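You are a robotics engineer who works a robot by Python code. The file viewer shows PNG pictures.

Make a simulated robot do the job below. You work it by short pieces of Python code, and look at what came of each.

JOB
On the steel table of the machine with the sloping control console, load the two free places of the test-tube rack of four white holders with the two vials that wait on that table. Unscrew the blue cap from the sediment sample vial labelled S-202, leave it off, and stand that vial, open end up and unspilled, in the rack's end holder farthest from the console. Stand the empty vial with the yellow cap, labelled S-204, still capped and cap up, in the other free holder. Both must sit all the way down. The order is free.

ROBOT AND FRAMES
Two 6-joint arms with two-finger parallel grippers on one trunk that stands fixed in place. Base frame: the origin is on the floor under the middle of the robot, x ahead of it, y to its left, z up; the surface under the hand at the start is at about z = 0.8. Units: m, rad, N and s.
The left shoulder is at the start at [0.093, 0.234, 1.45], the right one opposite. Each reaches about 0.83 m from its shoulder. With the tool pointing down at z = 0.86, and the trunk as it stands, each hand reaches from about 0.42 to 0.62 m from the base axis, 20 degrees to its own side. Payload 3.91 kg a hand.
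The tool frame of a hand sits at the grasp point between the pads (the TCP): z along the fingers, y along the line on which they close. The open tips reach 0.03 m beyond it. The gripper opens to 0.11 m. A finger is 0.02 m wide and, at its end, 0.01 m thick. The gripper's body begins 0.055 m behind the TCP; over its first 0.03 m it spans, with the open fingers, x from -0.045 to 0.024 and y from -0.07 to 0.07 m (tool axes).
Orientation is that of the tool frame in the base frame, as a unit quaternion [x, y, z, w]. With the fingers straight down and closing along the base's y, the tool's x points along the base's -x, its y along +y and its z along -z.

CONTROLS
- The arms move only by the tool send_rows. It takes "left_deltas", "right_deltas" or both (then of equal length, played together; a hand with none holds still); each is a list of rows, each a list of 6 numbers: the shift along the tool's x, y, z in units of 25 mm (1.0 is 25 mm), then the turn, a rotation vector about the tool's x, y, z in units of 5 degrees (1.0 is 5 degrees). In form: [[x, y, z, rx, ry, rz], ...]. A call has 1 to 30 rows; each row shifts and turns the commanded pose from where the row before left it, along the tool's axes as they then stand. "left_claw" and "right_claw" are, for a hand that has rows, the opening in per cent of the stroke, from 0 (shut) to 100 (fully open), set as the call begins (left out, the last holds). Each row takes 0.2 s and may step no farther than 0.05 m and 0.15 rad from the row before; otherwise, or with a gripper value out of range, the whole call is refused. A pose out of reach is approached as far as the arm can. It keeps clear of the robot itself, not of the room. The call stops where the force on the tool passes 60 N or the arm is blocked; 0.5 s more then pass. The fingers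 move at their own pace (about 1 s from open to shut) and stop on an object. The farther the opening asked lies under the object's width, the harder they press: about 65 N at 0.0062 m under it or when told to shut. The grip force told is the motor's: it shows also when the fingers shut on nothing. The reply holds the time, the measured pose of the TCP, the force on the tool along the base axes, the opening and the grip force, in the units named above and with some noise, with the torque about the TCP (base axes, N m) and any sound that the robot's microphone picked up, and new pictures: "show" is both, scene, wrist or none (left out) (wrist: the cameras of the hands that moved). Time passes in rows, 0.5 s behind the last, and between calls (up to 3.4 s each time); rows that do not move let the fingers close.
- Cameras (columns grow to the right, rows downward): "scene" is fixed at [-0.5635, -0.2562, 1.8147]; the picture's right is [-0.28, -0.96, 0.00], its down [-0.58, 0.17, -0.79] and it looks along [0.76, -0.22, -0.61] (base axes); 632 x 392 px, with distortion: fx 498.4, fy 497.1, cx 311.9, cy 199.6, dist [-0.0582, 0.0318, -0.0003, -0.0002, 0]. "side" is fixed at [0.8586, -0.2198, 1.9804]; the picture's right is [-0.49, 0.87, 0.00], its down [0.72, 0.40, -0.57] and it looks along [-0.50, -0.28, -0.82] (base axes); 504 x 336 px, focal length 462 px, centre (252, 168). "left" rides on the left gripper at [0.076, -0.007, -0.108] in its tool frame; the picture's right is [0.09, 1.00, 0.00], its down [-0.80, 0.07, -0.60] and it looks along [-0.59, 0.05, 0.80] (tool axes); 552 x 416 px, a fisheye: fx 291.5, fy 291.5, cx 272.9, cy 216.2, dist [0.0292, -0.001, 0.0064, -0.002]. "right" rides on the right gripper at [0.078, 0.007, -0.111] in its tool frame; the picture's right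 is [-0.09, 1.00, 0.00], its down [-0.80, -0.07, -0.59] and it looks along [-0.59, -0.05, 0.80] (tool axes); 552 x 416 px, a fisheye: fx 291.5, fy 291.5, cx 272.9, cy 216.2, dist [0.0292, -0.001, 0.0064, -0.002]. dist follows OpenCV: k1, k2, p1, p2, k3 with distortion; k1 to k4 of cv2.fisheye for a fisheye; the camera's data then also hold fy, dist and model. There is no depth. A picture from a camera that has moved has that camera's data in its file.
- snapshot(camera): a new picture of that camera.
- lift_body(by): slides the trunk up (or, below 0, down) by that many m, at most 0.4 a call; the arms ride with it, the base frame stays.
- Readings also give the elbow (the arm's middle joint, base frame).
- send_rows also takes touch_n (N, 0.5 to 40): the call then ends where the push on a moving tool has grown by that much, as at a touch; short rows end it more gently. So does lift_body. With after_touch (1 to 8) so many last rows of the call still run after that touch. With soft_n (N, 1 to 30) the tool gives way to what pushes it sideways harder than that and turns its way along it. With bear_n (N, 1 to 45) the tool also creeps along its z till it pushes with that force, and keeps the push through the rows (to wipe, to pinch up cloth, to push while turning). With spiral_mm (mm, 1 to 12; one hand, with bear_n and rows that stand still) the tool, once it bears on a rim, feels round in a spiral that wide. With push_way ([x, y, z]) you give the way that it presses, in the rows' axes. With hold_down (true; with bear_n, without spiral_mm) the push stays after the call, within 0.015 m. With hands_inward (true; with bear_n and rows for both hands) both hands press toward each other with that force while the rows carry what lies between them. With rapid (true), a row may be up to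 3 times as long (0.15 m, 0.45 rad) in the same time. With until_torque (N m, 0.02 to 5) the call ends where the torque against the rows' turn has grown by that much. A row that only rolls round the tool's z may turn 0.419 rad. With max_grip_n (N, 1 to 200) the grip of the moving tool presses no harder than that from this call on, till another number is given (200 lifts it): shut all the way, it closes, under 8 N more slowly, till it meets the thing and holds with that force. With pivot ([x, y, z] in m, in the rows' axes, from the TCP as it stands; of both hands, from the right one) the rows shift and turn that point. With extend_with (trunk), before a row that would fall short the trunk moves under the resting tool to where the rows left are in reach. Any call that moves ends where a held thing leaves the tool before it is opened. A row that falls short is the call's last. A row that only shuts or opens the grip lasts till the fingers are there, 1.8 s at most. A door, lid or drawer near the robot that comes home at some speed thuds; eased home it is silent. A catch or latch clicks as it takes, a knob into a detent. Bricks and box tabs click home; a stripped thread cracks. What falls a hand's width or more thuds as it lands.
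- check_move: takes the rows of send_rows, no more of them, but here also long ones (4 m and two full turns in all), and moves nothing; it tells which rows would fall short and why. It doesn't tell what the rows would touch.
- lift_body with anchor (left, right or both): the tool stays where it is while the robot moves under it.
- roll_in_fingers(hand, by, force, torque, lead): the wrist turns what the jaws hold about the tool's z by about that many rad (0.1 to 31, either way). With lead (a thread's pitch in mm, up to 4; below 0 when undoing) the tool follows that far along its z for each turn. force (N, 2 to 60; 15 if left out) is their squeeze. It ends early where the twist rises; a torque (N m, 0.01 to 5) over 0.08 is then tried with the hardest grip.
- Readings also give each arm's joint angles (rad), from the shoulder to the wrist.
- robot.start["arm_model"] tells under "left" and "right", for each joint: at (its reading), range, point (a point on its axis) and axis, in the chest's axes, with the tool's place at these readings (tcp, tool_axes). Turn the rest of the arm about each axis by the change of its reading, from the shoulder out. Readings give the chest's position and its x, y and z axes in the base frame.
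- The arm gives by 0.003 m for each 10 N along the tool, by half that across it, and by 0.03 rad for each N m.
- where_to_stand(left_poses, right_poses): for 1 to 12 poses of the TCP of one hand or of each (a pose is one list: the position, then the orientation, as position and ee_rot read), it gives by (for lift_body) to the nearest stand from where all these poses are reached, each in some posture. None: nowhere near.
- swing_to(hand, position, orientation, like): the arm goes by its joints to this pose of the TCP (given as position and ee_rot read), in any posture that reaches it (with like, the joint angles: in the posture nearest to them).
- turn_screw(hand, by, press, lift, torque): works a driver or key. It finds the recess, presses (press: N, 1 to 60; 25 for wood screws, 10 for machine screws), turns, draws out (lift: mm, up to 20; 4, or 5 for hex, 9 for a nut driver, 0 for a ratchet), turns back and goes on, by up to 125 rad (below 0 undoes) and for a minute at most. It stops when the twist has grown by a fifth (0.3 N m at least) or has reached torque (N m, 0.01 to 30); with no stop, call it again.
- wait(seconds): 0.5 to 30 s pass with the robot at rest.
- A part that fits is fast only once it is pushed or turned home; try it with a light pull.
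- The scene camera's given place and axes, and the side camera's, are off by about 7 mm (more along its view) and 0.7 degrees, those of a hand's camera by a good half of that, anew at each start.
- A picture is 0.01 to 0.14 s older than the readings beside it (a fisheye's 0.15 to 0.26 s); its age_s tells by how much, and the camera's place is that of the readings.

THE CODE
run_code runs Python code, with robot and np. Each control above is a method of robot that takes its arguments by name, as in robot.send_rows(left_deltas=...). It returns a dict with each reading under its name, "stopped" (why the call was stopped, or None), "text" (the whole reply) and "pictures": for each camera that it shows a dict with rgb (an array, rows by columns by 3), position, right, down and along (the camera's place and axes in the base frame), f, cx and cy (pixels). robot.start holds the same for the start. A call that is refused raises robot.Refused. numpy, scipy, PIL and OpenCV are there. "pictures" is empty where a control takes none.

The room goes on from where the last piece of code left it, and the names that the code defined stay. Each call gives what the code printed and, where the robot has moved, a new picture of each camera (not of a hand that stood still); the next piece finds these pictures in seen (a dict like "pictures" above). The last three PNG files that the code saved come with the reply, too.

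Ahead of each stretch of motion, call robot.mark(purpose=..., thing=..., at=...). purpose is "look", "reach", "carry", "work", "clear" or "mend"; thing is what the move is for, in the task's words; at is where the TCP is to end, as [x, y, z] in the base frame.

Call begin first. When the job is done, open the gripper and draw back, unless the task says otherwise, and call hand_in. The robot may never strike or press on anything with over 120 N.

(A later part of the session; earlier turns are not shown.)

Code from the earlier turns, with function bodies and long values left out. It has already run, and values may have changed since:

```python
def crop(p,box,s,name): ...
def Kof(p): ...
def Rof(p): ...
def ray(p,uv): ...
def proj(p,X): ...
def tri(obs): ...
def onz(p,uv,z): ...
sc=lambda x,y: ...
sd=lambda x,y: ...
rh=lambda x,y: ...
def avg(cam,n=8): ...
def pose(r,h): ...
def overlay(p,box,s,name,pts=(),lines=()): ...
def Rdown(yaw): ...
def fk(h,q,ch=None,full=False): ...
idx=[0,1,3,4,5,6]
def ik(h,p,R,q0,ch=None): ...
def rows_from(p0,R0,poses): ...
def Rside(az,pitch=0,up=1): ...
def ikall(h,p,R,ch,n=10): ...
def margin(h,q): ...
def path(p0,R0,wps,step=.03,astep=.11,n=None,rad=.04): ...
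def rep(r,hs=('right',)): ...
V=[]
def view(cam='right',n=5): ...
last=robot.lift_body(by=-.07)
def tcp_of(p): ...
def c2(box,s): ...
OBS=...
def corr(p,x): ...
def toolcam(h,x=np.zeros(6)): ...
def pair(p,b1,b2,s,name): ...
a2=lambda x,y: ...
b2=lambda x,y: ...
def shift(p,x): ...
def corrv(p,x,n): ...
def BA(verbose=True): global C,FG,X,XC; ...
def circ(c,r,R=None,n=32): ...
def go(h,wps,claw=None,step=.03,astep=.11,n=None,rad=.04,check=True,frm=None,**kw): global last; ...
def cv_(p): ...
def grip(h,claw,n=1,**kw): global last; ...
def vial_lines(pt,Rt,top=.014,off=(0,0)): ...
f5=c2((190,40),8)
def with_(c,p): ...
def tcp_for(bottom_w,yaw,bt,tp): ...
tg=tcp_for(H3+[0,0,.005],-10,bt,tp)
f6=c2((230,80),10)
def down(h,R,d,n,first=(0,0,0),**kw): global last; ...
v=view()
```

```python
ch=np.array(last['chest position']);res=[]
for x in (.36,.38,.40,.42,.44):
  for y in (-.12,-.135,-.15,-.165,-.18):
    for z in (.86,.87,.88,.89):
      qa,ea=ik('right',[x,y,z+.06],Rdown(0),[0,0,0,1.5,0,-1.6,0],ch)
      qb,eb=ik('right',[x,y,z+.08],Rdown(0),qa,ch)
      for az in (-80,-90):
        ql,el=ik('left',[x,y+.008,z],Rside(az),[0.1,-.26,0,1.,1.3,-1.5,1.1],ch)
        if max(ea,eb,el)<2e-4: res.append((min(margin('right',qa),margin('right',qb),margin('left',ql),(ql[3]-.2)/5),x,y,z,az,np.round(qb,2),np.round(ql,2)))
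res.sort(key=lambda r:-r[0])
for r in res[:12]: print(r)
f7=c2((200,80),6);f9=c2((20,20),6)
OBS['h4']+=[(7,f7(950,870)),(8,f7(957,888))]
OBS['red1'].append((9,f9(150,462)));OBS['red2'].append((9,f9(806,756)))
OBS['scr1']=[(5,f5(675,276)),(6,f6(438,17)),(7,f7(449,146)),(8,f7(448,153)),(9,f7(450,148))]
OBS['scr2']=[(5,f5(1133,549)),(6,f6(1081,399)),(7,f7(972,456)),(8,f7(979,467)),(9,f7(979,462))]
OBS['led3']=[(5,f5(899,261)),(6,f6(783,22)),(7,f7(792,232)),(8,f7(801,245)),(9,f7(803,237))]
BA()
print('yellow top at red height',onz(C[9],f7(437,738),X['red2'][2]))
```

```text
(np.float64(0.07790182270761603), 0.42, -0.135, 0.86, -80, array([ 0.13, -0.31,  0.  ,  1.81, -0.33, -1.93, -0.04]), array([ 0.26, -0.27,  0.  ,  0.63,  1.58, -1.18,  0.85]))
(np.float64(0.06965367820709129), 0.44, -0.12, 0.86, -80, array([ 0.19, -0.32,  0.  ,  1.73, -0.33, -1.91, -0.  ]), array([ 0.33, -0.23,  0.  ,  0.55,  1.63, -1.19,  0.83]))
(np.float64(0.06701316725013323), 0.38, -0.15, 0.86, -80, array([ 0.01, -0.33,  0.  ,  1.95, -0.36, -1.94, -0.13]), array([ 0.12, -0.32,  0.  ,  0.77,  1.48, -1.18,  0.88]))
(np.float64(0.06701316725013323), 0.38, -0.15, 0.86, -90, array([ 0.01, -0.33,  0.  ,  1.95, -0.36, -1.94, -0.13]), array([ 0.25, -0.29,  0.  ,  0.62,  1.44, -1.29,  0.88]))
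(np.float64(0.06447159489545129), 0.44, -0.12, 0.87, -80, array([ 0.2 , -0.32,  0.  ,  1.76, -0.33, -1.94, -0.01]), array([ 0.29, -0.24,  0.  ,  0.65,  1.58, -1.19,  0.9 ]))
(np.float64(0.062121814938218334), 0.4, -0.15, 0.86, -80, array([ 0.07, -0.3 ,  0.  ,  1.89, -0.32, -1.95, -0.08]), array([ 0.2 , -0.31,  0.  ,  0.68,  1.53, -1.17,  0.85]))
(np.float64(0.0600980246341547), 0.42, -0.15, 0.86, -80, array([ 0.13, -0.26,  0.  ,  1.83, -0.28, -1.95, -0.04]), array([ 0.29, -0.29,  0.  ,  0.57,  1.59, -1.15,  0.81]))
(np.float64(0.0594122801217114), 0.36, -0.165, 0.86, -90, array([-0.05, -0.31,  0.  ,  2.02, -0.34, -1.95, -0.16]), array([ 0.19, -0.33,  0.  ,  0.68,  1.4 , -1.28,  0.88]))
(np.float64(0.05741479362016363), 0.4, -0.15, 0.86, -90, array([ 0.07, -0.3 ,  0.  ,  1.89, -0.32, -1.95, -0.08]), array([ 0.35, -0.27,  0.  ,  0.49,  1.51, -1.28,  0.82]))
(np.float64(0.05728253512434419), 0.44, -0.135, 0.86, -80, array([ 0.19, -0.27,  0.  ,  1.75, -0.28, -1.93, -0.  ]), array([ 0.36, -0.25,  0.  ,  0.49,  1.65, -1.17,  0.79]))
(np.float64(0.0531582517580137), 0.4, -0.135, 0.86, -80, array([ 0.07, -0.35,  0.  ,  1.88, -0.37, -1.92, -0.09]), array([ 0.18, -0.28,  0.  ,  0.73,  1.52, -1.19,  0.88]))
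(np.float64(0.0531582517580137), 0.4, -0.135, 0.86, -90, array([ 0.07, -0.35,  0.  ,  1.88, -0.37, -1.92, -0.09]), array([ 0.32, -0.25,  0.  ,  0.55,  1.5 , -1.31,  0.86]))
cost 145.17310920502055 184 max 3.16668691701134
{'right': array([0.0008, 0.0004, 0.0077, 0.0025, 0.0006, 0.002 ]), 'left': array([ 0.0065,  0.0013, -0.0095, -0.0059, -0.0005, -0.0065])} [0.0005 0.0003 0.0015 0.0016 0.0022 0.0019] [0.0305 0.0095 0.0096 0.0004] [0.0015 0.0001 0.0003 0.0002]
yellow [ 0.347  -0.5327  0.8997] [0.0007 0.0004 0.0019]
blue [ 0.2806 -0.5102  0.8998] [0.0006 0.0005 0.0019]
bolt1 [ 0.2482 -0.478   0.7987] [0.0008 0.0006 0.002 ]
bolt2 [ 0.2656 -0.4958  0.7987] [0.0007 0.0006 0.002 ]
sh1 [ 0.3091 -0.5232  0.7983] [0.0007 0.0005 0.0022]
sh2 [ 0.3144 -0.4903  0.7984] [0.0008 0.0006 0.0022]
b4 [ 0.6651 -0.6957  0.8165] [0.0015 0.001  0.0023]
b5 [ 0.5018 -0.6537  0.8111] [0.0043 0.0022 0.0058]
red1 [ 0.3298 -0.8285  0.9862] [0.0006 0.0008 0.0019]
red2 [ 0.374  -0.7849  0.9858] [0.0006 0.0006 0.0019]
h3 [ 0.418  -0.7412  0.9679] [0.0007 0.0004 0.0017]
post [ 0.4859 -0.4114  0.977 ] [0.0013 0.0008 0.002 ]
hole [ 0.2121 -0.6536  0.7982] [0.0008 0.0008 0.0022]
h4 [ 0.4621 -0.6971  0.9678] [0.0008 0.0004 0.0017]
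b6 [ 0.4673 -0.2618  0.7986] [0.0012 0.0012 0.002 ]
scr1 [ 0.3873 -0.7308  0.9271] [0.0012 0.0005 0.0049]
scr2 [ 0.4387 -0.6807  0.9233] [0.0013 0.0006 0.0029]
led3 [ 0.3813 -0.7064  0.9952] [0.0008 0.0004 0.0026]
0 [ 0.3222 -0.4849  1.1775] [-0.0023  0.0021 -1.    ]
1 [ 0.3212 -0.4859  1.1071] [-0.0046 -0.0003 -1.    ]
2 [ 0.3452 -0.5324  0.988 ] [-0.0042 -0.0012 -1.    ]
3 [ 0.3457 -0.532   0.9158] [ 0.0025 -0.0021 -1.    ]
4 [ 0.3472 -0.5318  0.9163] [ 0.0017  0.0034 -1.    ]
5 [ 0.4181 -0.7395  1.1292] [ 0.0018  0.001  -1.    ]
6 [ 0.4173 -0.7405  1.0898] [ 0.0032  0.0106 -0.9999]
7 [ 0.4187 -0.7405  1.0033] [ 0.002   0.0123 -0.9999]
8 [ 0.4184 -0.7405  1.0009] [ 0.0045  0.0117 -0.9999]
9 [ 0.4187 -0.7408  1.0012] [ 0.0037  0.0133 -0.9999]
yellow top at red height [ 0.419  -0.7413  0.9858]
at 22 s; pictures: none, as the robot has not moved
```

```python
M=np.array([.40,-.145,.868]);RL=Rside(-80);aL=RL.apply([0,0,1])
def go2(wr,wl,n,cr=None,cl=None,fr=None,fl=None,dry=False,**kw):
    global last
    fr=fr or pose(last,'right');fl=fl or pose(last,'left')
    pr_=path(*fr,wr,n=n);pl_=path(*fl,wl,n=n)
    a=dict(right_deltas=rows_from(*fr,pr_),left_deltas=rows_from(*fl,pl_))
    t=robot.check_move(**a)['text']
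    if dry or 'every row' not in t:
        for h,pp in (('right',pr_),('left',pl_)):
            q=last[h+'_joint angles']
            for p,R in pp:
                q,e=ik(h,p,R,q,np.array(last['chest position']));print(h,p,np.round(q,2),round(e,4))
        print(t);return None
    if cr is not None:a['right_claw']=cr
    if cl is not None:a['left_claw']=cl
    last=robot.send_rows(**a,**kw);rep(last,('right','left'));return last
robot.mark(purpose='reach',thing='sediment sample vial S-202 with the blue cap',at=[.2806,-.5102,.917])
r=go2([([.4187,-.7408,1.075],C[9]['tcp'][1]),([.2806,-.5102,1.03],Rdown(10)),([.2806,-.5102,.9175],Rdown(10))],[(M-aL*.085,RL)],22,cr=42,cl=42,fr=C[9]['tcp'],fl=(np.array([.641,.2333,1.0424]),pose(last,'left')[1]))
if r:
    v=view();c=cv_(v);pt,Rt=c['tcp'];print(pt)
    overlay(c,(200,90,360,250),7,'a.png',lines=vial_lines(pt,Rt,.016))
```

```text
t 27.5 stopped None
right [0.2798, -0.5121, 0.9156] z-axis [-0.0011 -0.0101 -0.9999] F [-0.6, 0.4, -0.5] T [0.0, 0.0, -0.01] w 0.0462 g 0.0 q [-0.367, 0.955, 0.0, 1.792, 0.906, -1.346, -0.079]
left [0.3829, -0.0598, 0.8677] z-axis [ 0.1743 -0.9847 -0.0027] F [0.6, 0.6, 0.4] T [-0.01, 0.0, 0.01] w 0.0458 g 0.0 q [0.033, -0.199, 0.0, 0.997, 1.499, -1.307, 1.016]
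[ 0.2789 -0.512   0.9163]
at 28 s; pictures: scene, right, left, side, a.png
```

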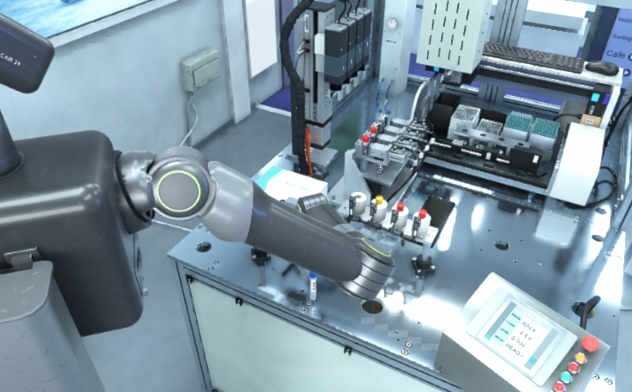

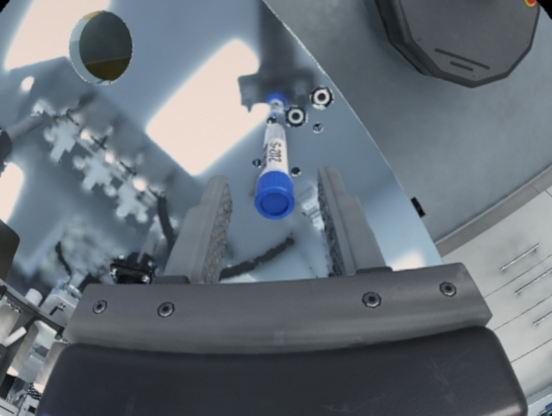

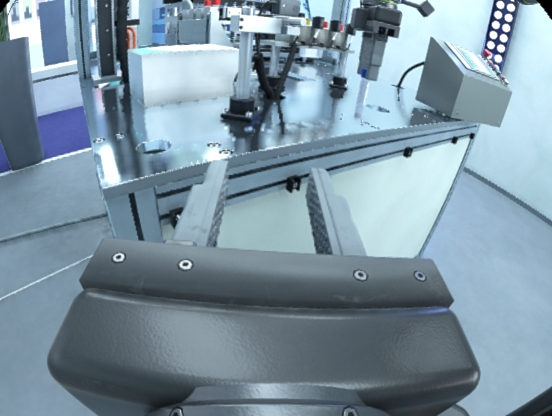

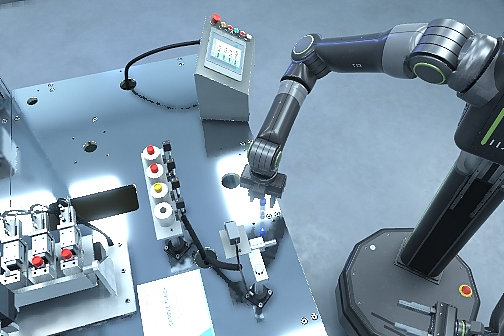

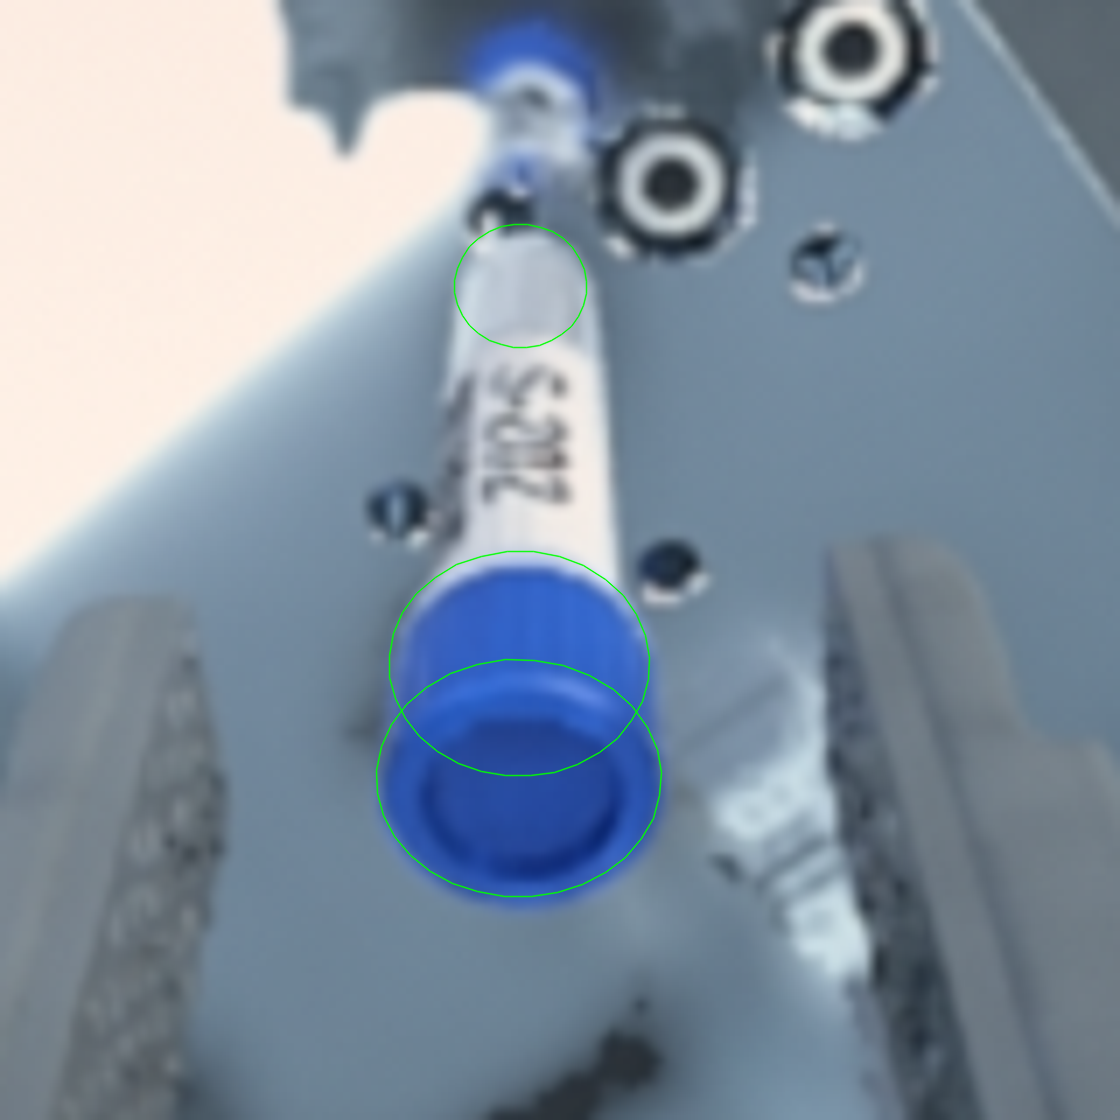

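```python
vl=view('left');crop(vl,(330,20,410,130),10,'a.png');crop(vl,(60,0,360,200),5,'b.png')
f10=c2((200,90),7)
for k,uv in {'blue':(522,792),'sh1':(398,510),'sh2':(669,568),'bolt2':(670,183),'bolt1':(853,48)}.items(): OBS[k].append((10,f10(*uv)))
BA(False);pt,Rt=C[10]['tcp'];print(Rt.inv().apply(X['blue']-pt),X['blue'])
```

```text
cost 156.6514653632418 200 max 3.187833595946876
{'right': array([0.0007, 0.0003, 0.0076, 0.0029, 0.0012, 0.0012]), 'left': array([ 0.0065,  0.0013, -0.0096, -0.0059, -0.0005, -0.0065])} [0.0005 0.0003 0.0015 0.0016 0.0021 0.0019] [0.0304 0.0095 0.0096 0.0004] [0.0015 0.0001 0.0003 0.0002]
0 [ 0.3222 -0.4851  1.1774] [-0.0023  0.0019 -1.    ]
1 [ 0.3211 -0.4861  1.1071] [-0.0047 -0.0007 -1.    ]
2 [ 0.345  -0.5327  0.988 ] [-0.0043 -0.0015 -1.    ]
3 [ 0.3455 -0.5324  0.9158] [ 0.0024 -0.0024 -1.    ]
4 [ 0.3472 -0.5318  0.9163] [ 0.0017  0.0034 -1.    ]
5 [ 0.4182 -0.7395  1.1292] [ 0.0018  0.001  -1.    ]
6 [ 0.4173 -0.7405  1.0898] [ 0.0032  0.0106 -0.9999]
7 [ 0.4187 -0.7405  1.0033] [ 0.002   0.0123 -0.9999]
8 [ 0.4184 -0.7405  1.0009] [ 0.0045  0.0117 -0.9999]
9 [ 0.4187 -0.7409  1.0013] [ 0.0036  0.0133 -0.9999]
10 [ 0.2796 -0.5109  0.9161] [-0.0004 -0.008  -1.    ]
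11 [ 0.3827 -0.0606  0.8691] [ 0.1719 -0.9851  0.0014]
[-0.0009  0.0002  0.016 ] [ 0.2804 -0.5107  0.9001]
at 28 s; pictures: a.png, b.png
```

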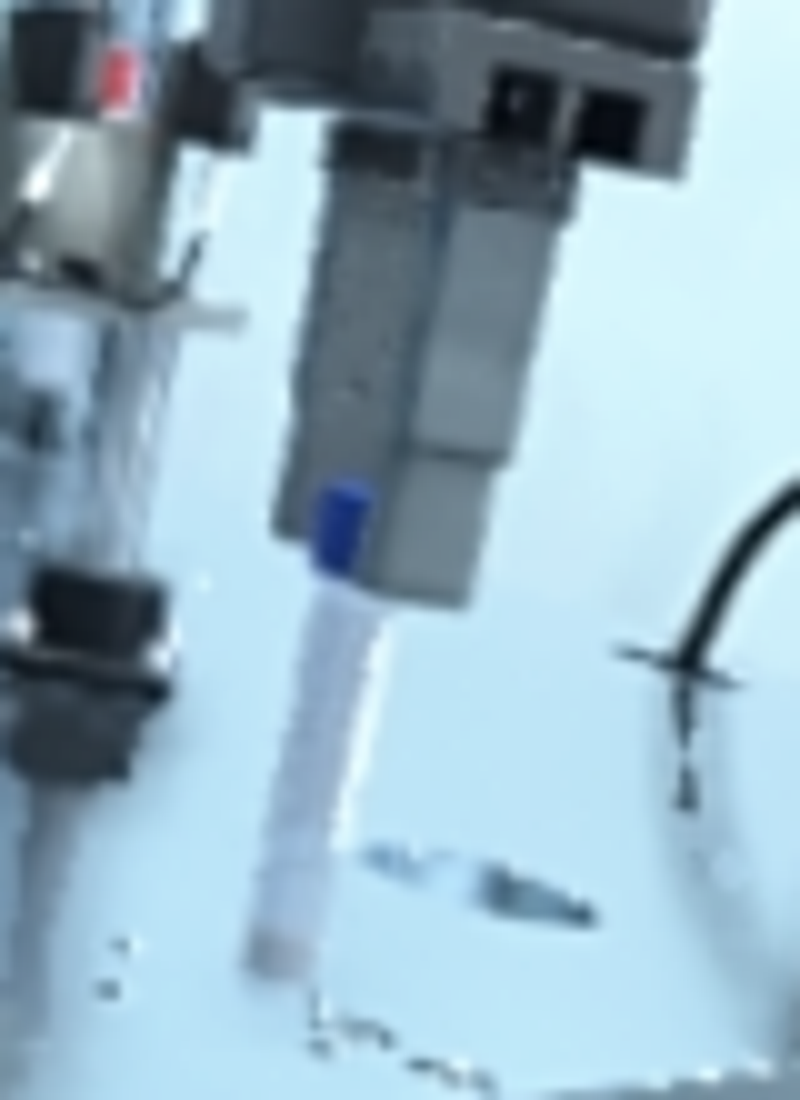

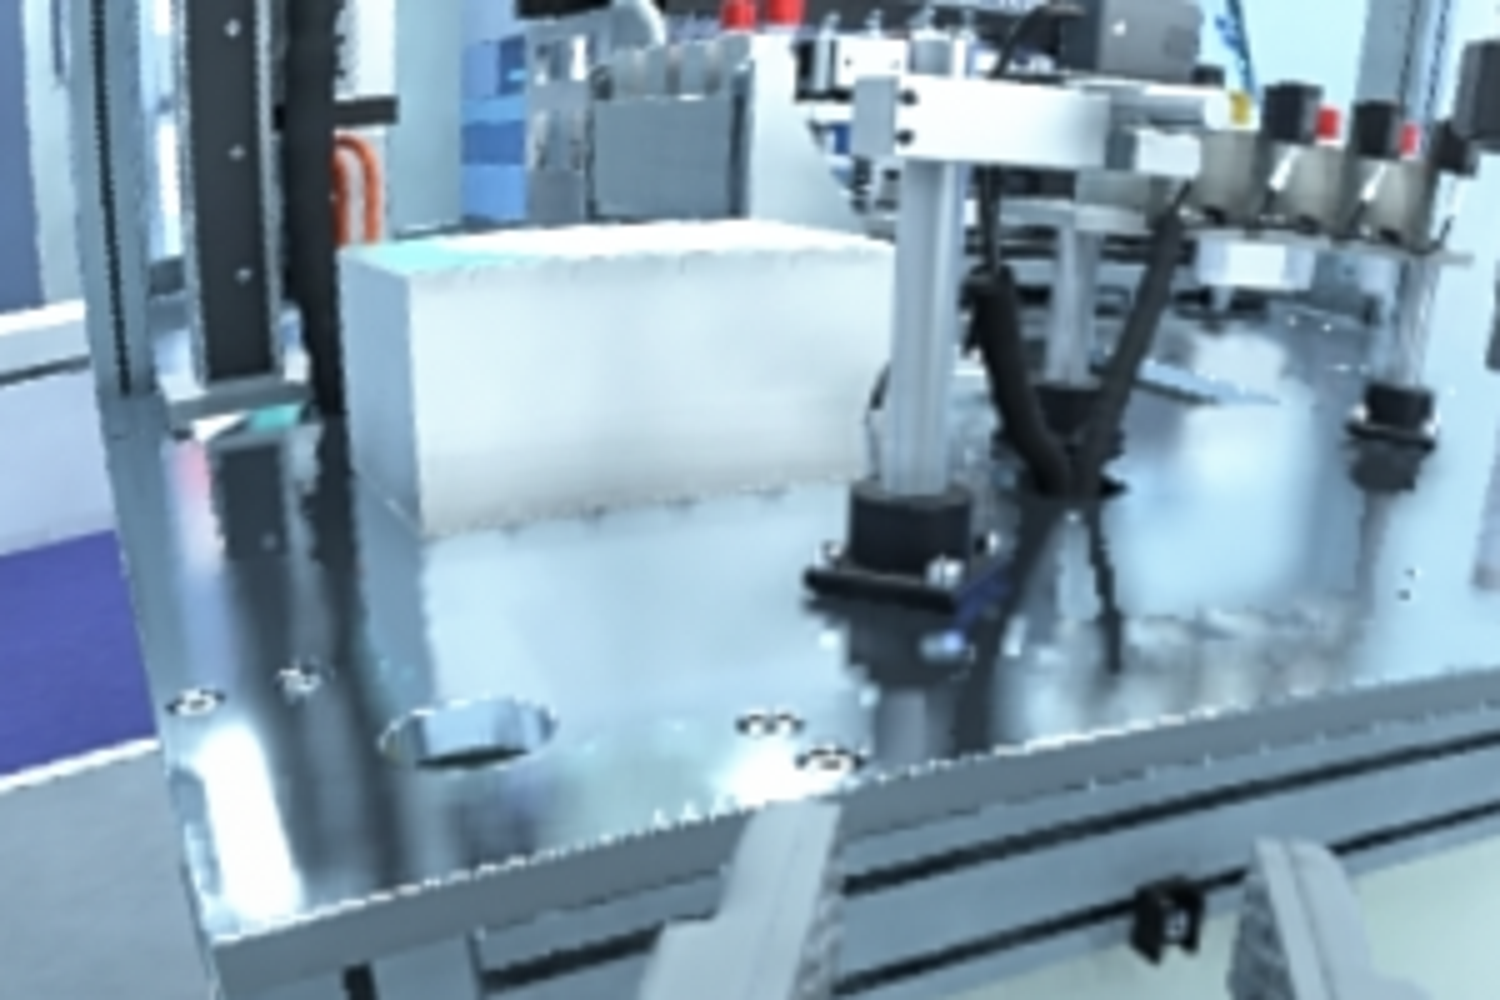

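```python
robot.mark(purpose='reach',thing='blue cap of sediment sample vial S-202',at=[.2803,-.5108,.918])
rows=rows_from(*C[10]['tcp'],[([.2803,-.5108,.918],Rdown(10))])+[[0]*6]*7
last=robot.send_rows(right_deltas=rows,right_claw=0,max_grip_n=35);rep(last)
v=view();c=cv_(v);pt,Rt=c['tcp'];overlay(c,(200,90,360,250),6,'a.png',lines=vial_lines(pt,Rt,.017))
if .017<last['right_width']<.021 and last['right_grip_force']>20:
    robot.mark(purpose='carry',thing='sediment sample vial S-202',at=[.40,-.145,.93])
    go('right',[([.283,-.505,.96],Rdown(10)),([.30,-.39,.955],Rdown(10)),([.35,-.26,.932],Rdown(10)),([.399,-.145,.93],Rdown(10))],step=.028,rad=.03,frm=(np.array([.2803,-.5108,.918]),Rdown(10)))
    v=view();vl=view('left');pt,Rt=cv_(v)['tcp']
    overlay(cv_(vl),(170,0,370,220),5,'b.png',lines=vial_lines(pt,Rt,.017))
    crop(v,(180,60,480,260),5,'c.png')
```

```text
t 29.3 stopped None
right [0.2823, -0.5112, 0.9167] z-axis [ 0.0056  0.0045 -1.    ] F [-0.4, 1.4, -0.9] T [0.0, -0.01, 0.01] w 0.019 g 30.7 q [-0.365, 0.962, 0.0, 1.787, 0.927, -1.337, -0.086]
Traceback (most recent call last):
  File "code24", line 8, in <module>
    go('right',[([.283,-.505,.96],Rdown(10)),([.30,-.39,.955],Rdown(10)),([.35,-.26,.932],Rdown(10)),([.399,-.145,.93],Rdown(10))],step=.028,rad=.03,frm=(np.array([.2803,-.5108,.918]),Rdown(10)))
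    ~~^^^^^^^^^^^^^^^^^^^^^^^^^^^^^^^^^^^^^^^^^^^^^^^^^^^^^^^^^^^^^^^^^^^^^^^^^^^^^^^^^^^^^^^^^^^^^^^^^^^^^^^^^^^^^^^^^^^^^^^^^^^^^^^^^^^^^^^^^^^^^^^^^^^^^^^^^^^^^^^^^^^^^^^^^^^^^^^^^^^^^^^^^^^^^
  File "code13", line 7, in go
    if 'every row' not in t: raise RuntimeError('NOT MOVED '+t)
                             ^^^^^^^^^^^^^^^^^^^^^^^^^^^^^^^^^^
RuntimeError: NOT MOVED right hand would fall short: row 17, 18, 19 (row 17: the arm would meet the robot's body; short by 0.003 m and 0.0 rad; no clear posture reaches the last pose from here; it does with the tool turned by [0.262, 0.052, 0.0] rad about the base axes; with extend_with the robot looks for a place from which the rows are in reach)
at 29 s; pictures: scene, right, side, a.png
```

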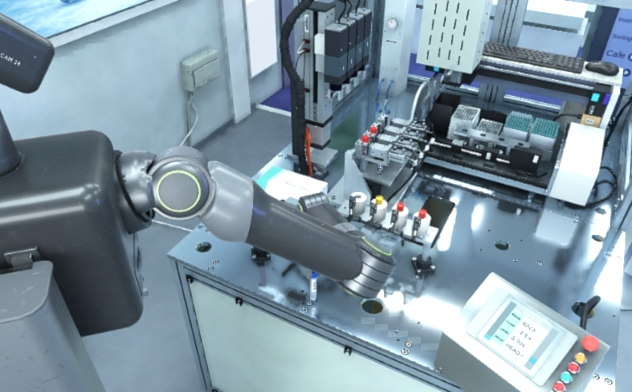

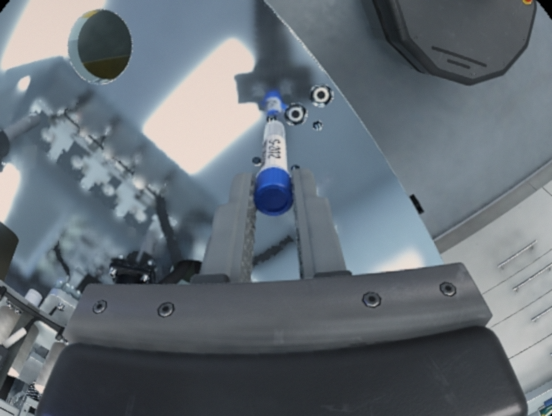

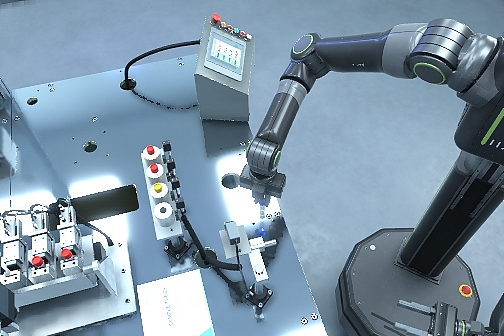

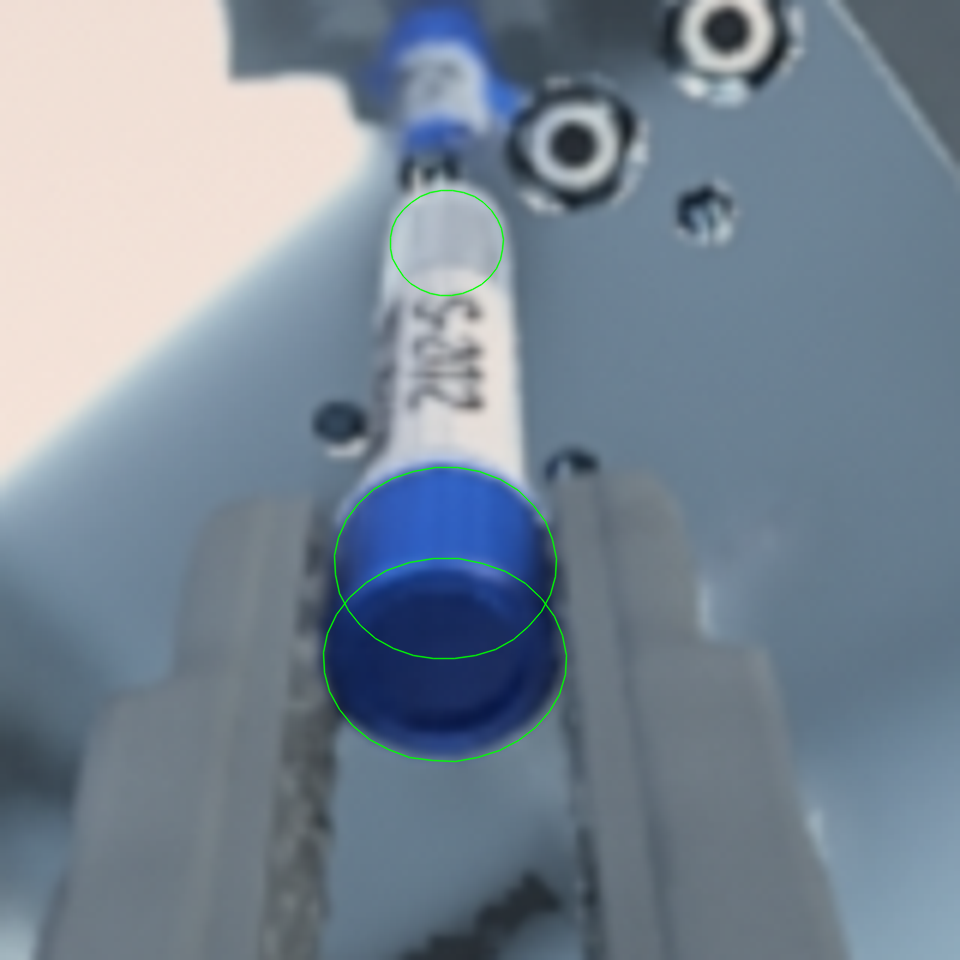

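```python
def chk(h,wps):
    t=robot.check_move(**{h+'_deltas':rows_from(*pose(last,h),wps)})['text']
    return 'ok' if 'every row' in t else t[t.find('('):][:75]
for x in (.36,.40,.43,.46,.49):
    for y in (-.22,-.19,-.16,-.13,-.10):
        print('R',x,y,chk('right',[([.30,-.39,.955],Rdown(10)),([.36,-.28,.93],Rdown(10)),([x,y,.925],Rdown(10))]))
for x in (.36,.40,.43,.46):
    for y in (-.10,-.13,-.16,-.19):
        print('L',x,y,chk('left',[([x,y,.875],Rside(-80))]),'|',chk('left',[([x,y,.875],Rside(-80,20))]))
```

```text
R 0.36 -0.22 ok
R 0.36 -0.19 ok
R 0.36 -0.16 (row 3: the arm would meet the robot's body; short by 0.029 m and 0.0 rad; 
R 0.36 -0.13 (row 3: the arm would meet the robot's body; short by 0.058 m and 0.0 rad; 
R 0.36 -0.1 (row 3: the arm would meet the robot's body; short by 0.088 m and 0.0 rad; 
R 0.4 -0.22 ok
R 0.4 -0.19 ok
R 0.4 -0.16 (row 3: the arm would meet the robot's body; short by 0.016 m and 0.0 rad; 
R 0.4 -0.13 (row 3: the arm would meet the robot's body; short by 0.05 m and 0.0 rad; n
R 0.4 -0.1 (row 3: the arm would meet the robot's body; short by 0.082 m and 0.0 rad; 
R 0.43 -0.22 ok
R 0.43 -0.19 ok
R 0.43 -0.16 ok
R 0.43 -0.13 (row 3: the arm would meet the robot's body; short by 0.043 m and 0.0 rad; 
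R 0.43 -0.1 (row 3: the arm would meet the robot's body; short by 0.078 m and 0.0 rad; 
R 0.46 -0.22 ok
R 0.46 -0.19 ok
R 0.46 -0.16 ok
R 0.46 -0.13 (row 3: the arm would meet the robot's body; short by 0.031 m and 0.0 rad; 
R 0.46 -0.1 (row 3: the arm would meet the robot's body; short by 0.074 m and 0.0 rad; 
R 0.49 -0.22 ok
R 0.49 -0.19 ok
R 0.49 -0.16 ok
R 0.49 -0.13 (row 3: the arm would meet the robot's body; short by 0.016 m and 0.0 rad; 
R 0.49 -0.1 (row 3: the arm would meet the robot's body; short by 0.066 m and 0.0 rad; 
L 0.36 -0.1 (row 1: the arm would meet the robot's body; short by 0.038 m and 0.0 rad;  | (row 1: the arm would meet the robot's body; short by 0.042 m and 0.314 rad
L 0.36 -0.13 (row 1: the arm would meet the robot's body; short by 0.067 m and 0.0 rad;  | (row 1: the arm would meet the robot's body; short by 0.068 m and 0.314 rad
L 0.36 -0.16 (row 1: the arm would meet the robot's body; short by 0.095 m and 0.0 rad;  | (row 1: the arm would meet the robot's body; short by 0.098 m and 0.332 rad
L 0.36 -0.19 (row 1: the arm would meet the robot's body; short by 0.124 m and 0.0 rad;  | (row 1: the arm would meet the robot's body; short by 0.126 m and 0.332 rad
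L 0.4 -0.1 (row 1: the arm would meet the robot's body; short by 0.033 m and 0.0 rad;  | (row 1: the arm would meet the robot's body; short by 0.039 m and 0.297 rad
L 0.4 -0.13 (row 1: the arm would meet the robot's body; short by 0.064 m and 0.0 rad;  | (row 1: the arm would meet the robot's body; short by 0.067 m and 0.314 rad
L 0.4 -0.16 (row 1: the arm would meet the robot's body; short by 0.092 m and 0.0 rad;  | (row 1: the arm would meet the robot's body; short by 0.095 m and 0.314 rad
L 0.4 -0.19 (row 1: the arm would meet the robot's body; short by 0.122 m and 0.0 rad;  | (row 1: the arm would meet the robot's body; short by 0.125 m and 0.332 rad
L 0.43 -0.1 (row 1: the arm would meet the robot's body; short by 0.042 m and 0.0 rad;  | (row 1: the arm would meet the robot's body; short by 0.053 m and 0.297 rad
L 0.43 -0.13 (row 1: the arm would meet the robot's body; short by 0.072 m and 0.0 rad;  | (row 1: the arm would meet the robot's body; short by 0.076 m and 0.297 rad
L 0.43 -0.16 (row 1: the arm would meet the robot's body; short by 0.1 m and 0.0 rad; th | (row 1: the arm would meet the robot's body; short by 0.102 m and 0.314 rad
L 0.43 -0.19 (row 1: the arm would meet the robot's body; short by 0.129 m and 0.0 rad;  | (row 1: the arm would meet the robot's body; short by 0.13 m and 0.314 rad;
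L 0.46 -0.1 (row 1: the arm would meet the robot's body; short by 0.044 m and 0.0 rad;  | (row 1: the arm would meet the robot's body; short by 0.07 m and 0.279 rad;
L 0.46 -0.13 (row 1: the arm would meet the robot's body; short by 0.084 m and 0.0 rad;  | (row 1: the arm would meet the robot's body; short by 0.092 m and 0.297 rad
L 0.46 -0.16 (row 1: the arm would meet the robot's body; short by 0.111 m and 0.0 rad;  | (row 1: the arm would meet the robot's body; short by 0.116 m and 0.314 rad
L 0.46 -0.19 (row 1: the arm would meet the robot's body; short by 0.139 m and 0.0 rad;  | (row 1: the arm would meet the robot's body; short by 0.141 m and 0.332 rad
at 29 s; pictures: scene, side
```

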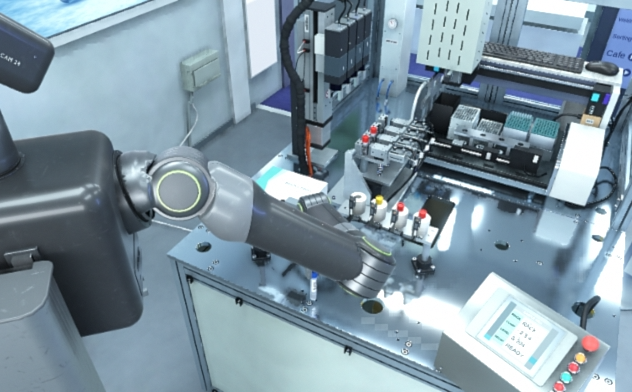

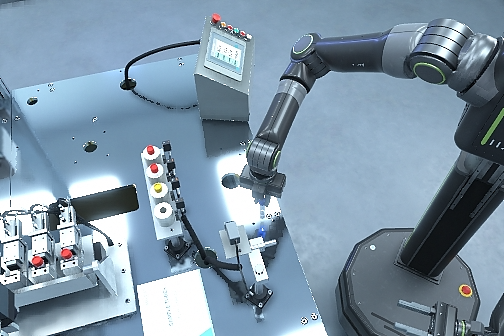

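```python
ch=np.array(last['chest position'])
OFF={h:np.array(last[h+'_position'])-fk(h,last[h+'_joint angles'],ch)[0] for h in ('right','left')};print(OFF)
def fkp(h,q):
    p,R=fk(h,q,ch);return p+OFF[h],R
for h,rest in (('left',[0,1.0,1.5,-1.3,1.0]),('right',[0,1.4,-.2,-1.6,0])):
    for q0 in (-.1,.1,.3,.5,.7,.9,1.1):
        qs=np.array(last[h+'_joint angles']);qm=np.array([q0,0.]+rest)
        pre=[fkp(h,qs+(qm-qs)*t) for t in (.25,.5,.75,1)]
        l=np.arange(-.1,-.4,-.015)
        t=robot.check_move(**{h+'_deltas':rows_from(*pose(last,h),pre+[fkp(h,[q0,a]+rest) for a in l])})['text']
        import re
        m=re.search(r'row (\d+)',t);k=int(m.group(1))-5 if m else None
        print(h,q0,None if k is None else (k,round(l[max(k,0)],3)),t[t.find('('):][:60])
```

```text
{'right': array([ 0.0061, -0.0003, -0.0011]), 'left': array([ 0.0046, -0.0009, -0.0008])}
left -0.1 (8, np.float64(-0.22)) (row 13: the arm would meet the robot's body; short by 0.003
left 0.1 (8, np.float64(-0.22)) (row 13: the arm would meet the robot's body; short by 0.006
left 0.3 (7, np.float64(-0.205)) (row 12: the arm would meet the robot's body; short by 0.007
left 0.5 (11, np.float64(-0.265)) (row 16: the arm would meet the robot's body; short by 0.01 
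left 0.7 (15, np.float64(-0.325)) (row 20: the arm would meet the robot's body; short by 0.01 
left 0.9 (17, np.float64(-0.355)) (row 22: the arm would meet the robot's body; short by 0.003
left 1.1 (19, np.float64(-0.385)) (row 24: the arm would meet the robot's body; short by 0.004
right -0.1 (9, np.float64(-0.235)) (row 14: the arm would meet the robot's body; short by 0.012
right 0.1 (8, np.float64(-0.22)) (row 13: the arm would meet the robot's body; short by 0.005
right 0.3 (7, np.float64(-0.205)) (row 12: the arm would meet the robot's body; short by 0.007
right 0.5 (10, np.float64(-0.25)) (row 15: the arm would meet the robot's body; short by 0.003
right 0.7 (14, np.float64(-0.31)) (row 19: the arm would meet the robot's body; short by 0.005
right 0.9 (17, np.float64(-0.355)) (row 22: the arm would meet the robot's body; short by 0.008
right 1.1 (19, np.float64(-0.385)) (row 24: the arm would meet the robot's body; short by 0.01
at 29 s; pictures: scene, side
```

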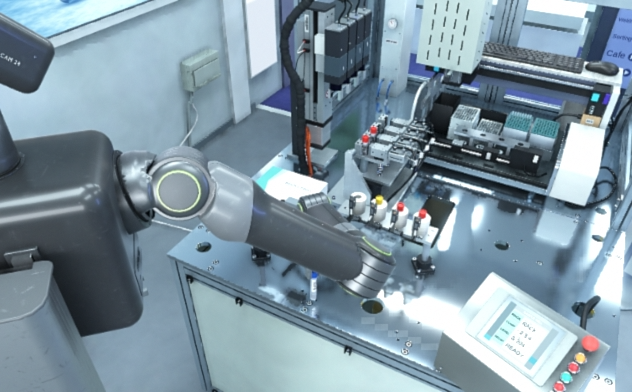

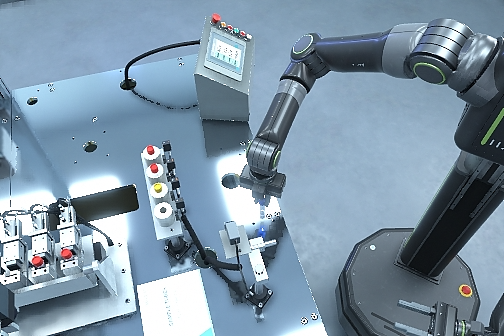

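```python
from scipy.optimize import minimize
q1min=lambda q0:np.interp(q0,[-.1,.1,.3,.4,.5,.7,.9,1.1],[-.21,-.205,-.19,-.2,-.24,-.3,-.34,-.365])
def full(x): q=np.zeros(7);q[idx]=x;return q
DG=.066;DL=.013
def cons(x,mg):
    qr,ql,qb=full(x[:6]),full(x[6:12]),full(x[12:18]);c=[]
    for q in (qr,ql,qb): c+=[q[1]-q1min(q[0])-mg,q[3]-.45,q[5]+2.007-2*mg]
    pr,Rr=fkp('right',qr);pl,Rl=fkp('left',ql)
    d=Rr.apply([0,0,1])@Rl.apply([0,0,1]);c+=[.3-d,d+.3,pl[2]-.875]
    return np.array(c)
def eq(x):
    pr,Rr=fkp('right',full(x[:6]));pl,Rl=fkp('left',full(x[6:12]));pb,Rb=fkp('right',full(x[12:18]));a=Rr.apply([0,0,1])
    return np.r_[pr+a*DG-pl-Rl.apply([0,0,DL]),a@Rl.apply([0,1,0]),pb-(pr-a*.022),(Rb*Rr.inv()).as_rotvec(),Rr.apply([0,1,0])@Rl.apply([0,1,0])]
for mg in (.015,.03):
  for x0 in ([.3,-.1,1.5,-.2,-1.7,0, .3,-.15,1.,1.5,-1.3,1., .3,-.1,1.5,-.2,-1.7,0],[.7,-.2,1.,-.2,-1.7,0, .7,-.2,.6,1.5,-1.3,1., .7,-.2,1.,-.2,-1.7,0],[0,-.1,1.9,-.2,-1.7,0, 0,-.15,1.,1.5,-1.3,1., 0,-.1,1.9,-.2,-1.7,0]):
    s=minimize(lambda x:1+fkp('right',full(x[:6]))[1].apply([0,0,1])[2],x0,constraints=[dict(type='eq',fun=eq),dict(type='ineq',fun=cons,args=(mg,))],method='SLSQP',options=dict(maxiter=60,ftol=1e-8))
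    pr_,Rr_=fkp('right',full(s.x[:6]));pl_,Rl_=fkp('left',full(s.x[6:12]))
    print(mg,s.success,'tilt',np.degrees(np.arccos(1-s.fun)).round(1),pr_,Rr_.apply([0,0,1]),pl_,Rl_.apply([0,0,1]),np.round(s.x[:12],2))
```

```text
0.015 True tilt 0.0 [ 0.5142 -0.133   0.9445] [ 0.  0. -1.] [ 0.5127 -0.1204  0.8816] [ 0.1132 -0.9643 -0.2396] [ 0.41 -0.17  1.5  -0.14 -1.89  0.    0.51 -0.22  0.58  1.36 -1.08  1.14]
0.015 True tilt 0.0 [ 0.58   -0.0275  0.9468] [ 0. -0. -1.] [ 0.5768 -0.0153  0.8839] [ 0.2439 -0.9404 -0.2372] [ 0.7  -0.27  1.01 -0.16 -1.69  0.06  0.58 -0.04  0.49  1.56 -1.1   1.1 ]
0.015 True tilt 0.0 [ 0.5368 -0.1088  0.9666] [ 0. -0. -1.] [ 0.536 -0.096  0.903] [ 0.0614 -0.9814 -0.1821] [ 0.5  -0.19  1.42 -0.15 -1.91  0.1   0.61 -0.16  0.46  1.48 -1.18  1.08]
0.03 True tilt 0.0 [ 0.5208 -0.1345  0.9431] [ 0.  0. -1.] [ 0.5195 -0.122   0.8806] [ 0.1033 -0.9585 -0.2658] [ 0.43 -0.16  1.47 -0.13 -1.88  0.02  0.55 -0.22  0.53  1.35 -1.07  1.14]
0.03 True tilt 0.0 [ 0.5819 -0.0301  0.9486] [-0. -0. -1.] [ 0.5787 -0.0179  0.8857] [ 0.2444 -0.9401 -0.2377] [ 0.7  -0.27  1.01 -0.15 -1.7   0.06  0.59 -0.05  0.49  1.56 -1.09  1.11]
0.03 True tilt 0.0 [ 0.5249 -0.1219  0.9475] [-0.  0. -1.] [ 0.5239 -0.1093  0.8845] [ 0.0717 -0.9697 -0.2337] [ 0.45 -0.18  1.45 -0.15 -1.88  0.06  0.59 -0.19  0.45  1.42 -1.12  1.08]
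at 29 s; pictures: none, as the robot has not moved
```

```python
def ikp(h,p,R,q0): return ik(h,np.array(p)-OFF[h],R,q0,ch)
def mgn(q): return min(q[1]-q1min(q[0]),(q[3]-.3)/4,(q[5]+2.007)/1.2)
res=[]
for x in (.50,.515,.53,.545,.56,.575):
  for y in (-.14,-.125,-.11,-.095,-.08,-.06):
    for z in (.95,.965,.98,.995):
      qa,ea=ikp('right',[x,y,z],Rdown(5),[.4,-.17,0,1.5,-.14,-1.89,0]);qb,eb=ikp('right',[x,y,z+.022],Rdown(5),qa)
      if max(ea,eb)>2e-4: continue
      for pi in (0,10):
        R=Rside(-85,pi);ql,el=ikp('left',np.array([x,y,z-DG])-R.apply([0,0,DL]),R,[.55,-.2,0,.55,1.35,-1.07,1.14])
        if el<2e-4: res.append((round(min(mgn(qa),mgn(qb),mgn(ql)),3),x,y,z,pi,np.round(qb,2),np.round(ql,2)))
res.sort(key=lambda r:-r[0])
for r in res[:6]+[r for r in res if r[4]==0][:4]:
    _,x,y,z,pi=r[:5];R=Rside(-85,pi);pl_=np.array([x,y,z-DG])-R.apply([0,0,DL])
    print(r,chk('right',[([.30,-.39,.955],Rdown(10)),([.36,-.27,.94],Rdown(10)),([.48,-.19,.95],Rdown(5)),([x,y,z],Rdown(5)),([x,y+.008,z+.022],Rdown(5))]),chk('left',[(pl_-R.apply([0,0,.07]),R),(pl_+R.apply([0,0,.008]),R)]))
cl=cv_(V[11])
for n_,uv in dict(corner=(215,945),post=(130,398),hole=(468,733),b1=(830,762),b2=(770,724),b3=(300,680),b4=(195,702),box=(422,533),base1=(805,590),base2=(950,610)).items(): print(n_,onz(cl,c2((60,0),5)(*uv),.7985))
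```

```text
(np.float64(0.049), 0.575, -0.06, 0.995, 10, array([ 0.7 , -0.24,  0.  ,  1.27, -0.14, -1.95,  0.17]), array([ 0.64, -0.07,  0.  ,  0.52,  1.52, -1.24,  1.17])) ok ok
(np.float64(0.044), 0.56, -0.08, 0.98, 10, array([ 0.62, -0.22,  0.  ,  1.35, -0.15, -1.95,  0.13]), array([ 0.63, -0.11,  0.  ,  0.48,  1.51, -1.21,  1.12])) ok ok
(np.float64(0.034), 0.575, -0.08, 0.995, 10, array([ 0.68, -0.2 ,  0.  ,  1.31, -0.11, -1.97,  0.15]), array([ 0.67, -0.1 ,  0.  ,  0.46,  1.52, -1.21,  1.14])) ok ok
(np.float64(0.031), 0.545, -0.095, 0.965, 10, array([ 0.55, -0.21,  0.  ,  1.41, -0.16, -1.95,  0.09]), array([ 0.63, -0.13,  0.  ,  0.43,  1.52, -1.18,  1.06])) ok ok
(np.float64(0.031), 0.56, -0.095, 0.98, 10, array([ 0.61, -0.19,  0.  ,  1.38, -0.12, -1.97,  0.11]), array([ 0.66, -0.13,  0.  ,  0.42,  1.52, -1.19,  1.09])) ok ok
(np.float64(0.024), 0.575, -0.095, 0.995, 10, array([ 0.67, -0.17,  0.  ,  1.33, -0.09, -1.98,  0.13]), array([ 0.7 , -0.12,  0.  ,  0.41,  1.53, -1.19,  1.12])) ok ok
(np.float64(-0.02), 0.545, -0.06, 0.995, 0, array([ 0.61, -0.29,  0.  ,  1.42, -0.22, -2.  ,  0.12]), array([ 0.59, -0.08,  0.  ,  0.48,  1.68, -1.33,  1.03])) (row 4: the arm would meet the robot's body; short by 0.036 m and 0.0 rad;  ok
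(np.float64(-0.026), 0.53, -0.08, 0.98, 0, array([ 0.53, -0.27,  0.  ,  1.49, -0.22, -2.  ,  0.08]), array([ 0.59, -0.11,  0.  ,  0.41,  1.69, -1.31,  0.95])) (row 4: the arm would meet the robot's body; short by 0.03 m and 0.0 rad; n ok
(np.float64(-0.041), 0.515, -0.095, 0.965, 0, array([ 0.46, -0.26,  0.  ,  1.54, -0.23, -1.99,  0.04]), array([ 0.61, -0.14,  0.  ,  0.29,  1.72, -1.29,  0.85])) (row 4: the arm would meet the robot's body; short by 0.031 m and 0.0 rad;  ok
(np.float64(-0.042), 0.56, -0.06, 0.995, 0, array([ 0.65, -0.26,  0.  ,  1.35, -0.18, -1.98,  0.15]), array([ 0.76, -0.06,  0.  ,  0.13,  1.78, -1.35,  0.85])) ok ok
corner [ 0.5684 -0.148   0.7985]
post [ 1.118  -0.7232  0.7985]
hole [ 0.5687 -0.2597  0.7985]
b1 [ 0.4692 -0.2689  0.7985]
b2 [ 0.492  -0.2875  0.7985]
b3 [ 0.6426 -0.2838  0.7985]
b4 [ 0.6669 -0.2623  0.7985]
box [ 0.693  -0.4346  0.7985]
base1 [ 0.5211 -0.4023  0.7985]
base2 [ 0.4695 -0.399   0.7985]
at 29 s; pictures: scene, side
```

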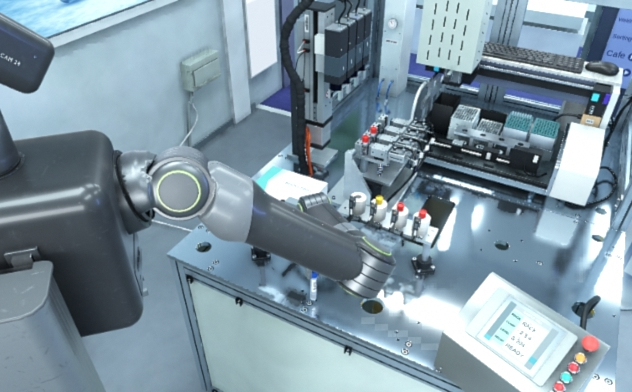

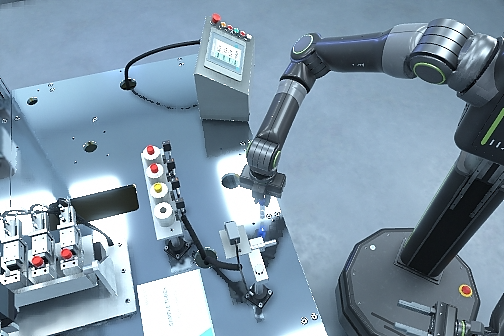

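```python
MR=np.array([.56,-.08,.98]);RL=Rside(-85,10);aL=RL.apply([0,0,1]);G=MR-[0,0,DG]
robot.mark(purpose='carry',thing='sediment sample vial S-202',at=MR.tolist())
r=go2([([.283,-.505,.96],Rdown(10)),([.30,-.39,.955],Rdown(10)),([.36,-.27,.94],Rdown(8)),([.49,-.175,.955],Rdown(6)),(MR,Rdown(5))],[([.47,-.01,.90],Rside(-83,6)),(G-aL*.07,RL)],26,fr=(np.array([.281,-.511,.9175]),pose(last,'right')[1]))
if r:
    v=view();vl=view('left');pt,Rt=cv_(v)['tcp'];print(len(V),pt,cv_(vl)['tcp'][0])
    overlay(cv_(vl),(170,0,370,220),5,'b.png',lines=vial_lines(pt,Rt,.017))
    pl,Rl=cv_(vl)['tcp']
    overlay(cv_(v),(200,60,500,260),5,'c.png',lines=[pl+Rl.apply([[x,s*.023,z] for x,z in [(.0095,-.04),(.0095,.03),(-.0095,.03),(-.0095,-.04)]]) for s in (1,-1)])
```

```text
t 35.5 stopped None
right [0.5587, -0.0784, 0.978] z-axis [-0.006  -0.0003 -1.    ] F [0.5, -0.7, 0.0] T [-0.01, -0.02, 0.03] w 0.019 g 31.3 q [0.592, -0.222, 0.0, 1.318, -0.154, -1.89, 0.117]
left [0.5537, -0.0099, 0.9251] z-axis [ 0.0878 -0.9821 -0.1667] F [0.7, 0.6, 0.0] T [-0.01, 0.0, -0.01] w 0.0458 g 0.1 q [0.506, -0.031, 0.0, 0.738, 1.487, -1.302, 1.253]
15 [ 0.5589 -0.0798  0.979 ] [ 0.5553 -0.0109  0.9265]
at 36 s; pictures: scene, right, left, side, b.png, c.png
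```

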